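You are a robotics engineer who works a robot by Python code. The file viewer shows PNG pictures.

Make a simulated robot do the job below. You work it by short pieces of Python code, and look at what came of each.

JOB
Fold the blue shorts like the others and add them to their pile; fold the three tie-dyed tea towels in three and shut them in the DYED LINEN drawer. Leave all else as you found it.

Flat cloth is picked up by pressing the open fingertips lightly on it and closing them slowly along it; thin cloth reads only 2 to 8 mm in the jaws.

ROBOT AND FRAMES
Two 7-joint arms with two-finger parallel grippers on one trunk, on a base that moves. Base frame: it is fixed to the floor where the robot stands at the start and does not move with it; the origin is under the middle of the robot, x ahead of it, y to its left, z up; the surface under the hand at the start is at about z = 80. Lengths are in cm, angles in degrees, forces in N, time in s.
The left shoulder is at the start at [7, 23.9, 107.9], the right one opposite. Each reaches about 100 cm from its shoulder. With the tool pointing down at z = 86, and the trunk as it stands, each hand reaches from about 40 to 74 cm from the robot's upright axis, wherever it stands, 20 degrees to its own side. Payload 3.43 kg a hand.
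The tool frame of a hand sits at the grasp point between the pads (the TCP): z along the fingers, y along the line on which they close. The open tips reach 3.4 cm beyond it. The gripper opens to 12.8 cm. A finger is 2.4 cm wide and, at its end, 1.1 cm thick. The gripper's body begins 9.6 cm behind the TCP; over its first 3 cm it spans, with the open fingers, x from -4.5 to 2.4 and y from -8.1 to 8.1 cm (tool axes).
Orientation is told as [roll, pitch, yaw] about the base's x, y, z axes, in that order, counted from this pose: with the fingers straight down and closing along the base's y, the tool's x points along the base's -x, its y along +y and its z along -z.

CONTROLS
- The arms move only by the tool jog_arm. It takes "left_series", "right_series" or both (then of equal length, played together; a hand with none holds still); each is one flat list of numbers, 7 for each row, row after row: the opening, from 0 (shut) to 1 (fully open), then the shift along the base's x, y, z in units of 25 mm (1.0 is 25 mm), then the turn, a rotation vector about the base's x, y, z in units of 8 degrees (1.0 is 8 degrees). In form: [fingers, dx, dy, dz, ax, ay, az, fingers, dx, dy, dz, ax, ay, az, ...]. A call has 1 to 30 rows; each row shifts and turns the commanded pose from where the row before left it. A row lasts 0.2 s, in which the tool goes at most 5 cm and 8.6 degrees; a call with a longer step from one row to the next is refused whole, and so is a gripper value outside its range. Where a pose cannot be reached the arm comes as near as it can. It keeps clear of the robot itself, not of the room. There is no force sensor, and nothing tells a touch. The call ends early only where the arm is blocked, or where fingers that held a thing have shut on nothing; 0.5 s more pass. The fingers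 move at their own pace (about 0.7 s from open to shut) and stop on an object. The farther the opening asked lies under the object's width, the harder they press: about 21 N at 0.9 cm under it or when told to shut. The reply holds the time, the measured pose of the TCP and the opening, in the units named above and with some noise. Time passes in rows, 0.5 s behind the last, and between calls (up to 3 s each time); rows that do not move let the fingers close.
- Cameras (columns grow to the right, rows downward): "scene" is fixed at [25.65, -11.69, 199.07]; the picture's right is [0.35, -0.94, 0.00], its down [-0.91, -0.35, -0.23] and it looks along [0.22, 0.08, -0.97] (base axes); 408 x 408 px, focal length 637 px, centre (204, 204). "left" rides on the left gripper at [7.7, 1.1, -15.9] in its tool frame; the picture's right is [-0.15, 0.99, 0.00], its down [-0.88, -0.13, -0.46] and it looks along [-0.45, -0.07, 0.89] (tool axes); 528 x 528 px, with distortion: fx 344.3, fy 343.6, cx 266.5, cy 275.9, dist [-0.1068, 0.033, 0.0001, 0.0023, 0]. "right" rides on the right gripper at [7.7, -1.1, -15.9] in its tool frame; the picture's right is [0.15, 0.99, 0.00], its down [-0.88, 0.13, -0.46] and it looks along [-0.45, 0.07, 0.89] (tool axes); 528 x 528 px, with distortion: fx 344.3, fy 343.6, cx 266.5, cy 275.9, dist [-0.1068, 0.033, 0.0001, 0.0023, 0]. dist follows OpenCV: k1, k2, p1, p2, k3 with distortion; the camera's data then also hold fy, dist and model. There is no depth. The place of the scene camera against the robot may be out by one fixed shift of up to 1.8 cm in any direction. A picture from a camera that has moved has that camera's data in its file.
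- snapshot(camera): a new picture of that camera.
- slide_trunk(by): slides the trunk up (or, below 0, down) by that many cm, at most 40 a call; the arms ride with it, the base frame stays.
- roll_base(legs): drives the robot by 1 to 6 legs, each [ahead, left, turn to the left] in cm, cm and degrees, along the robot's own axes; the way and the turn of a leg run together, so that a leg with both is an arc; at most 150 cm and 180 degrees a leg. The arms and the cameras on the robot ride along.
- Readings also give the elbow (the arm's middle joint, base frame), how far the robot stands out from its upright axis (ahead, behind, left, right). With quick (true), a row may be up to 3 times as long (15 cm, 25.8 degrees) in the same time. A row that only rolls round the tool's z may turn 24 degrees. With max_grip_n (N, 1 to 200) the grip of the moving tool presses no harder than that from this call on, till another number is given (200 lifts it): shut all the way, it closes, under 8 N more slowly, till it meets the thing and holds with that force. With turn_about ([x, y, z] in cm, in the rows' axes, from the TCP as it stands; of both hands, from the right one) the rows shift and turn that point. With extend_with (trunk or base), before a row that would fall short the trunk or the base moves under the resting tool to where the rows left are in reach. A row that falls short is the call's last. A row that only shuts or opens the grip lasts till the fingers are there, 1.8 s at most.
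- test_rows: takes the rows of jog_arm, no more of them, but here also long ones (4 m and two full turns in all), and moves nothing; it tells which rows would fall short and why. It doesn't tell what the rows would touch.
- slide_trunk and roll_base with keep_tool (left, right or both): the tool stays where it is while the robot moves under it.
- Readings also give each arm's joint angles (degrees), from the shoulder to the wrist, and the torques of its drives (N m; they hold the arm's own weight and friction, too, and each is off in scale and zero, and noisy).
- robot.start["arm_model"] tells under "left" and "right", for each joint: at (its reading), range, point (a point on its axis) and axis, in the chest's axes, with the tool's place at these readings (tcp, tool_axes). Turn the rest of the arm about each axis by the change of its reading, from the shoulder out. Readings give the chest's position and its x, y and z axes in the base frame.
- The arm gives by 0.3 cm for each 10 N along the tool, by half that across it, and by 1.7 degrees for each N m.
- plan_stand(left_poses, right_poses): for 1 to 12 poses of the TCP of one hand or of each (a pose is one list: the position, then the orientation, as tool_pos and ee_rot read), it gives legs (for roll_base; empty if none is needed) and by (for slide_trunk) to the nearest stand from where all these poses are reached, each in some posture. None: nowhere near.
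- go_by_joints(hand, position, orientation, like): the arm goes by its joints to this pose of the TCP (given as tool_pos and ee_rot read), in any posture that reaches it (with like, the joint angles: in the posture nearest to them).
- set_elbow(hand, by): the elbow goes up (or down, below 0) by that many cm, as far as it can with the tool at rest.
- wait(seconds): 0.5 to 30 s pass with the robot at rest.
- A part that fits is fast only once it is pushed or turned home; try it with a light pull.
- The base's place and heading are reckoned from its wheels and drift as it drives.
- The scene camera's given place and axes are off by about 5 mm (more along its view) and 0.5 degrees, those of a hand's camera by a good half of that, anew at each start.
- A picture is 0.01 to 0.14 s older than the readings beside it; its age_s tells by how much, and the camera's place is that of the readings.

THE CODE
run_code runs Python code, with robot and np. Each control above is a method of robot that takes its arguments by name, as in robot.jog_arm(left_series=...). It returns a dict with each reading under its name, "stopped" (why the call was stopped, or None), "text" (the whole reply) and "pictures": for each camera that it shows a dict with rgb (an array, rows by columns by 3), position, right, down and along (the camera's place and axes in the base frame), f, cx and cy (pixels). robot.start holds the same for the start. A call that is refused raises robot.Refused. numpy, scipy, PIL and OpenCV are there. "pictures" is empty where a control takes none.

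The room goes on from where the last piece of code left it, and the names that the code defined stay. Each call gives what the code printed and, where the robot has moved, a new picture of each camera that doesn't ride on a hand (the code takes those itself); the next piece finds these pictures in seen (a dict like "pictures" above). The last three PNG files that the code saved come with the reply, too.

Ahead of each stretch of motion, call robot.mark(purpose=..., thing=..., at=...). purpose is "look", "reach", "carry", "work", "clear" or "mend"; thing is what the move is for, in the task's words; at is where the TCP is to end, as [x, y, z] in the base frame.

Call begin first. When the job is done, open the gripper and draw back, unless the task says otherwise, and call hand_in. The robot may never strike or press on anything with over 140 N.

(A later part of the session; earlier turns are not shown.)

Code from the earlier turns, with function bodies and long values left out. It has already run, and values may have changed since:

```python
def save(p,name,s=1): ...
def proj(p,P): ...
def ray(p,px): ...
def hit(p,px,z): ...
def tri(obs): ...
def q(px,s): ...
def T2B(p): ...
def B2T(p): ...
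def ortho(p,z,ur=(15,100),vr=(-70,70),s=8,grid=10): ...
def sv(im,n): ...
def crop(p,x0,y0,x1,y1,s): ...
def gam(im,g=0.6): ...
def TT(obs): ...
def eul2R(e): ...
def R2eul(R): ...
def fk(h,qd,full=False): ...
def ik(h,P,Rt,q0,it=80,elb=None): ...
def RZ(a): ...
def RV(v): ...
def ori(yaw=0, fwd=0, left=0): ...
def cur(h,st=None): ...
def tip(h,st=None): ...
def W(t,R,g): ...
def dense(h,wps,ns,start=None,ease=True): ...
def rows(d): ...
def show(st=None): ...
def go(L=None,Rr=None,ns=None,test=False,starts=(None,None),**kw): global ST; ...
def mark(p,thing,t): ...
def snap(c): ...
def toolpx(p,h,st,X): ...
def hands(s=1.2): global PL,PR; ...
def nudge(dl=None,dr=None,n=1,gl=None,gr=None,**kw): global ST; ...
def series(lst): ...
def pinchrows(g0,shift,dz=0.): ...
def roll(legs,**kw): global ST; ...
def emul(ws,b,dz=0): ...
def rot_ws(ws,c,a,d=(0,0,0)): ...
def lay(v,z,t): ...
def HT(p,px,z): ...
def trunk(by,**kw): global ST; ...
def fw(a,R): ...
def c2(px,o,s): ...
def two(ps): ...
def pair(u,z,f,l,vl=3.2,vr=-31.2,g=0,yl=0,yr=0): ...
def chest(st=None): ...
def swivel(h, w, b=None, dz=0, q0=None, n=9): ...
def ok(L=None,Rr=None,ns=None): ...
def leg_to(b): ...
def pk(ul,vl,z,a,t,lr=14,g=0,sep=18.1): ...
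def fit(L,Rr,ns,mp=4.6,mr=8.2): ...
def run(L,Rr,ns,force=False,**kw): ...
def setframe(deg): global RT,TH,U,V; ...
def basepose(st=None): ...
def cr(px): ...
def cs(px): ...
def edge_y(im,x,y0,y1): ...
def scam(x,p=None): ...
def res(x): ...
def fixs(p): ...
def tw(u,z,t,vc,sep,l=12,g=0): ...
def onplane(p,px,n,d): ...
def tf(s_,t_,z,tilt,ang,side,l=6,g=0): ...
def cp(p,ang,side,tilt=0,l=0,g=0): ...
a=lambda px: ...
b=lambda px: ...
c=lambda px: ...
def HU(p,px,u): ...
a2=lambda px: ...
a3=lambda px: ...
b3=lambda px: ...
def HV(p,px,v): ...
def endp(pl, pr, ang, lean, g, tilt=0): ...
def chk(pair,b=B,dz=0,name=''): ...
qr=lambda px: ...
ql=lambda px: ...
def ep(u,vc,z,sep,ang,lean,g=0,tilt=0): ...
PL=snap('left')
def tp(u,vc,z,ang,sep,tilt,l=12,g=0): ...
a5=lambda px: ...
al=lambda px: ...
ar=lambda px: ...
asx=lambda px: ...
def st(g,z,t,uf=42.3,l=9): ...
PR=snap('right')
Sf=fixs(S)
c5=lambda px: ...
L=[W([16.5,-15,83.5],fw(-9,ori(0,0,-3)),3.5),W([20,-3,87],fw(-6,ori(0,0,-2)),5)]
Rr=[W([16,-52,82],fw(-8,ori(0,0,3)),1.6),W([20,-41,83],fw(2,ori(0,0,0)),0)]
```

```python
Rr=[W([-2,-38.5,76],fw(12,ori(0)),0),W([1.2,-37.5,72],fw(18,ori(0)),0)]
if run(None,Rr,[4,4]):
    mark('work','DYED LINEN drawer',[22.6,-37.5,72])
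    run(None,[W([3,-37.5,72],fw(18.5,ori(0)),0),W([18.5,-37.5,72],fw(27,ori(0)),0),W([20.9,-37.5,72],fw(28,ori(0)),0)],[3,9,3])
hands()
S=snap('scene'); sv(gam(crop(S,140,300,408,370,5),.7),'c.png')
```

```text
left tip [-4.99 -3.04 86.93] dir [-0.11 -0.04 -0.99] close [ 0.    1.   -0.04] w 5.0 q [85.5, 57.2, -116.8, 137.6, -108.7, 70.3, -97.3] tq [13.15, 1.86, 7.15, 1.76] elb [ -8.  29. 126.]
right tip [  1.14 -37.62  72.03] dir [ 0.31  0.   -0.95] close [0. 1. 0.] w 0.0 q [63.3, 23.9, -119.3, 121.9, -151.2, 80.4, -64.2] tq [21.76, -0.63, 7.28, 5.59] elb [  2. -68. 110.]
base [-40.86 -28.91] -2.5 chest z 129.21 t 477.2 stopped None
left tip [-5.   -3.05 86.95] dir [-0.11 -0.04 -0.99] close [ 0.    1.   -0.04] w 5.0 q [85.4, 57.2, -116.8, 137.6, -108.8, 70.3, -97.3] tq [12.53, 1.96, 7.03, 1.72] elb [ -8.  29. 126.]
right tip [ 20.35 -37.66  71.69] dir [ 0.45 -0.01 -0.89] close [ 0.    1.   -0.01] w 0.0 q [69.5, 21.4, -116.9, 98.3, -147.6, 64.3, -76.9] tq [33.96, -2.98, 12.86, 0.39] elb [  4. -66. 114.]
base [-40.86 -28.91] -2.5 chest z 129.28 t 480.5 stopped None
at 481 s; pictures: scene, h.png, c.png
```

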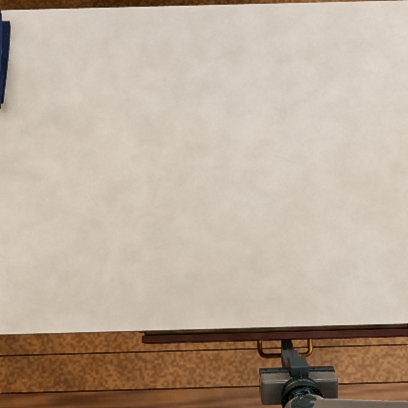

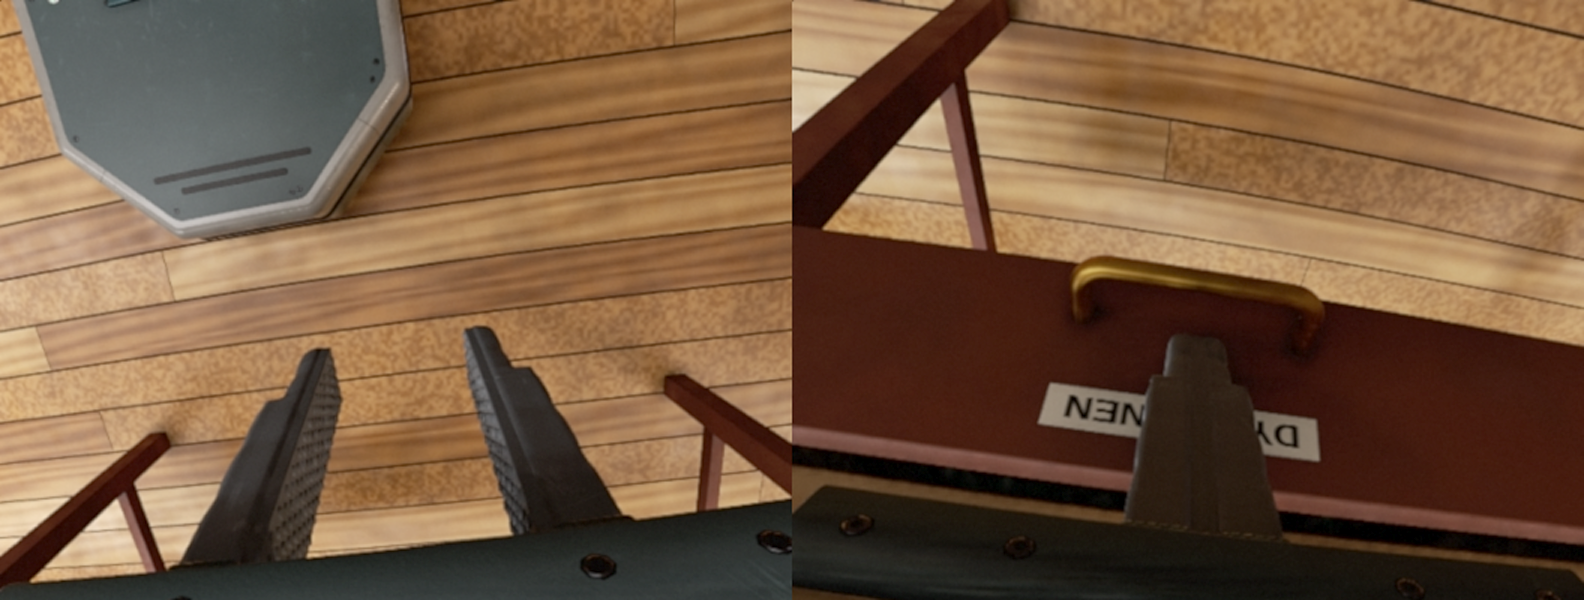

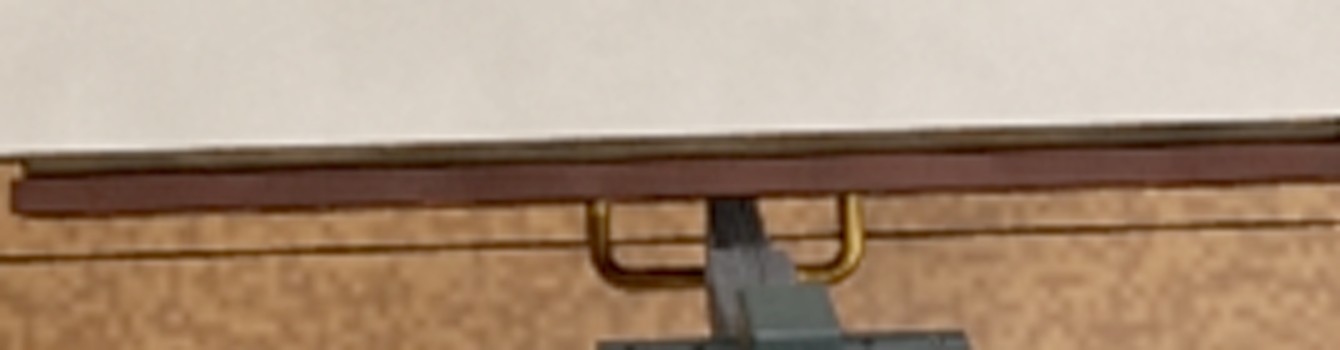

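```python
ST=robot.jog_arm(right_series=series([(0,[d,0,0]) for d in (.7,.8,.6,.4,.25,0)])); show()
S=snap('scene'); Sf=fixs(S); sv(gam(crop(S,240,310,408,370,7),.7),'c.png')
PR=snap('right'); sv(gam(crop(PR,0,140,528,380,3),.55),'a.png')
```

```text
left tip [-5.11 -3.08 87.  ] dir [-0.1  -0.04 -0.99] close [ 0.    1.   -0.04] w 5.0 q [85.4, 57.2, -116.8, 137.5, -108.8, 70.3, -97.4] tq [12.23, 1.09, 7.5, 1.23] elb [ -8.  29. 126.]
right tip [ 22.53 -37.68  71.7 ] dir [ 0.44 -0.01 -0.9 ] close [ 0.    1.   -0.01] w 0.0 q [70.2, 20.5, -116.5, 94.0, -144.5, 61.5, -80.1] tq [39.76, -1.33, 14.74, -4.81] elb [  5. -66. 114.]
base [-40.88 -28.91] -2.5 chest z 129.3 t 481.8 stopped None
at 482 s; pictures: scene, c.png, a.png
```

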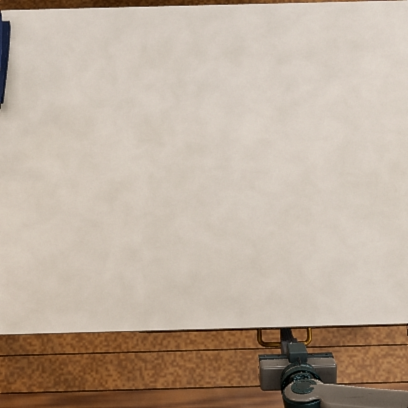

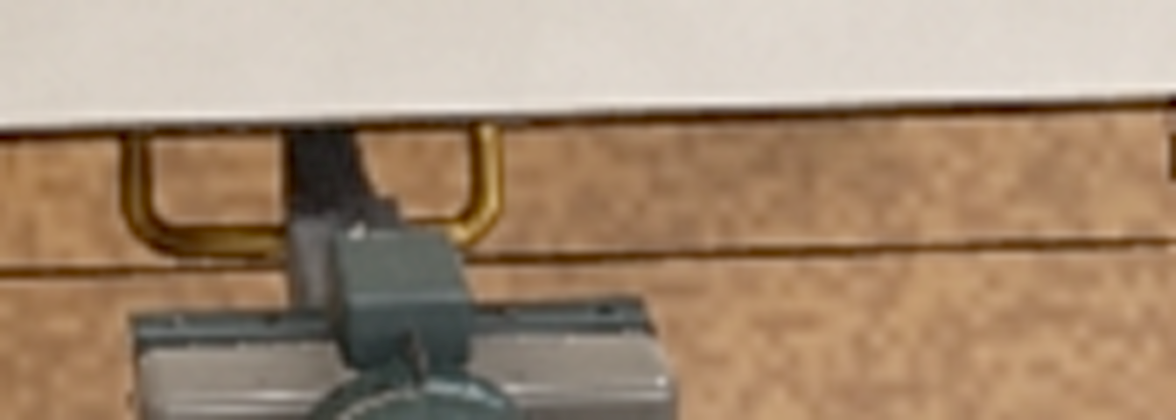

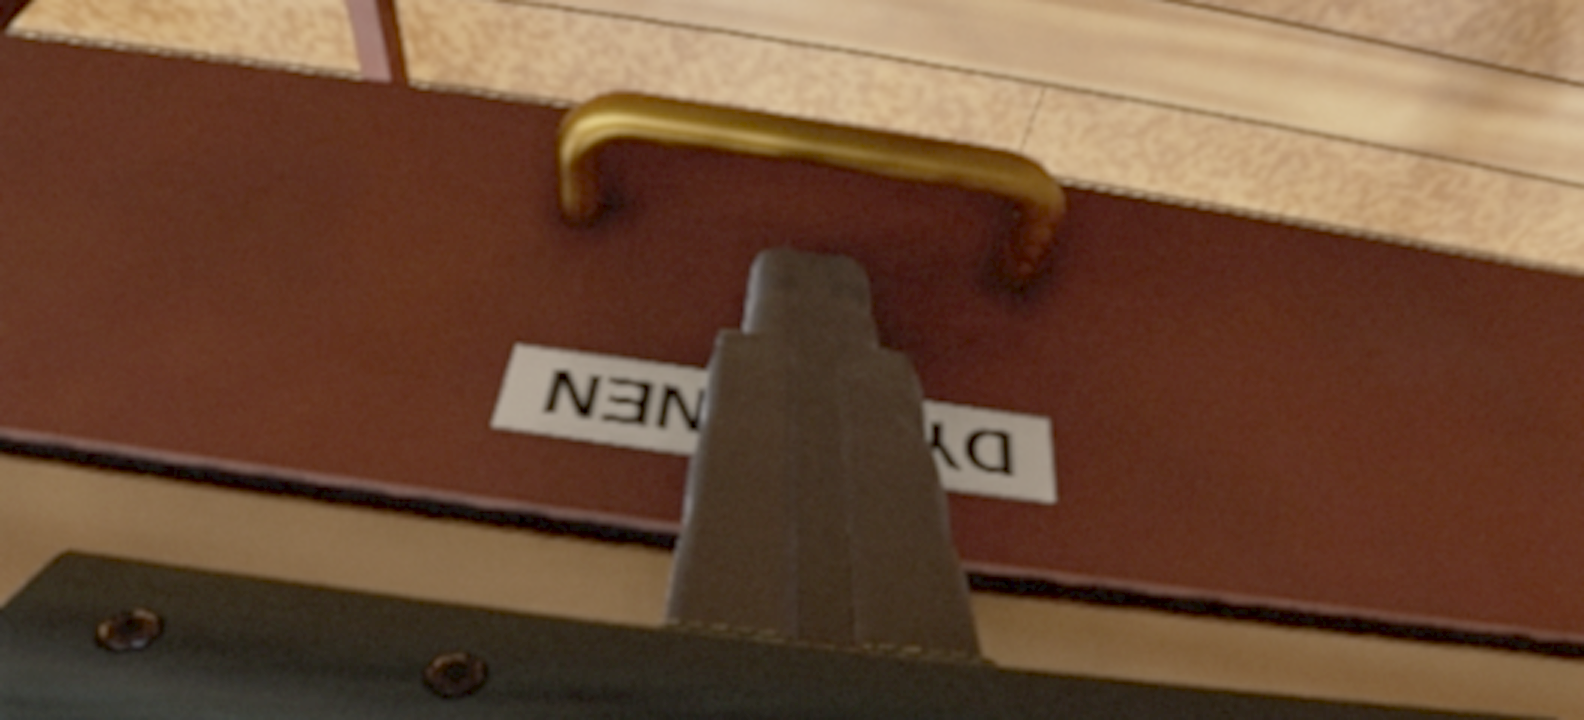

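```python
mark('clear','DYED LINEN drawer',[4,-45,87])
run(None,[W([19.5,-37.7,73.5],fw(26,ori(0)),0),W([11,-41,80],fw(18,ori(0)),3),W([4,-45,87],fw(12,ori(0)),5)],[3,4,4])
hands()
S=snap('scene'); sv(gam(crop(S,240,310,408,370,7),.7),'c.png')
S0=robot.start['pictures']['scene']
sv(np.concatenate([crop(S0,0,0,408,408,2),crop(S,0,0,408,408,2)],1),'s.png')
```

```text
left tip [-4.98 -3.07 86.93] dir [-0.11 -0.04 -0.99] close [ 0.    1.   -0.04] w 5.0 q [85.4, 57.2, -116.8, 137.6, -108.8, 70.3, -97.3] tq [12.65, 1.5, 7.05, 1.72] elb [ -8.  29. 126.]
right tip [  5.15 -44.83  87.17] dir [ 0.24  0.   -0.97] close [-0.01  1.    0.  ] w 4.99 q [83.7, 37.5, -114.3, 134.8, -128.2, 77.2, -75.0] tq [23.3, -1.32, 8.37, 2.99] elb [  2. -77. 124.]
base [-40.86 -28.91] -2.5 chest z 129.25 t 484.6 stopped None
at 485 s; pictures: scene, h.png, c.png, s.png
```

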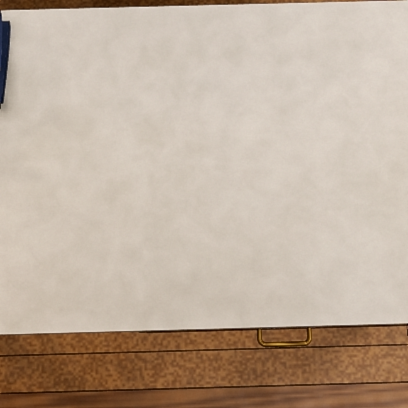

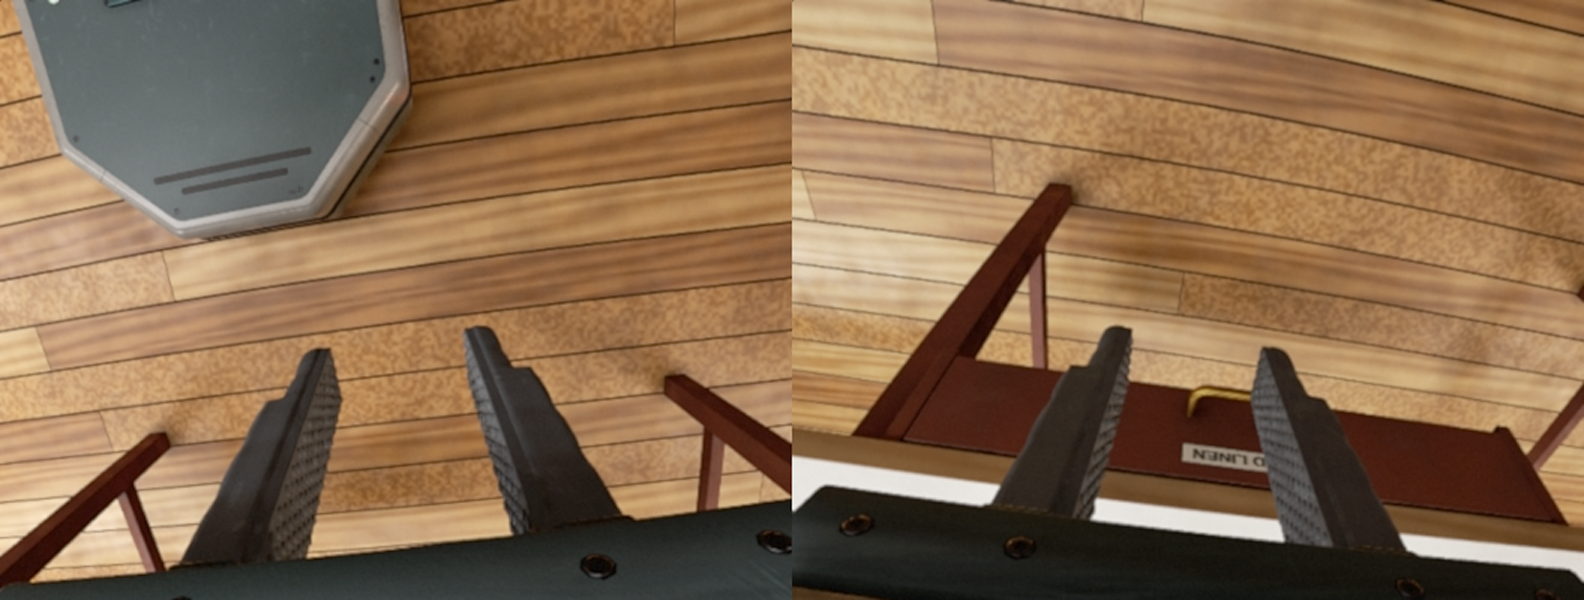

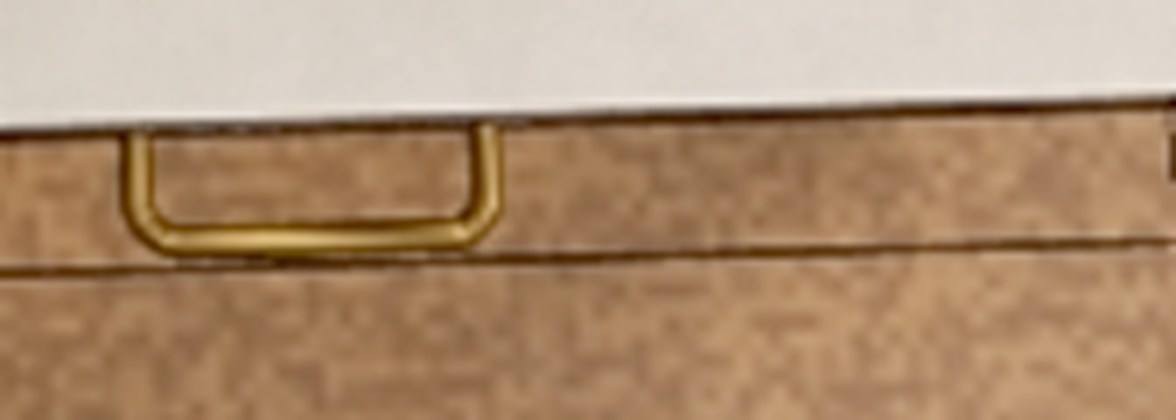

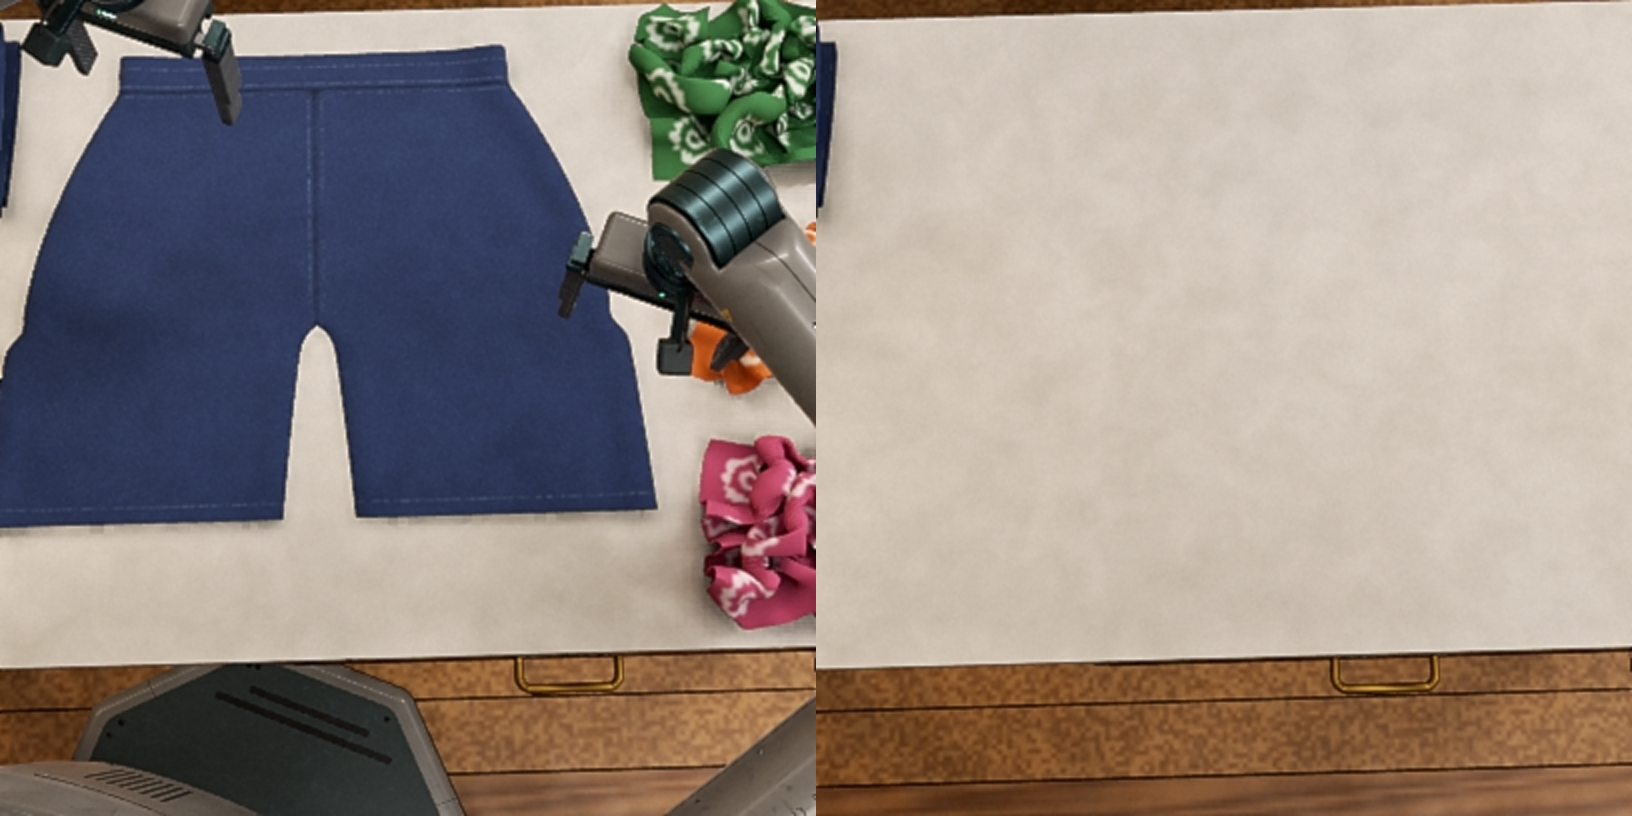

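Request:
hand_in()

```text
Handed in.
```

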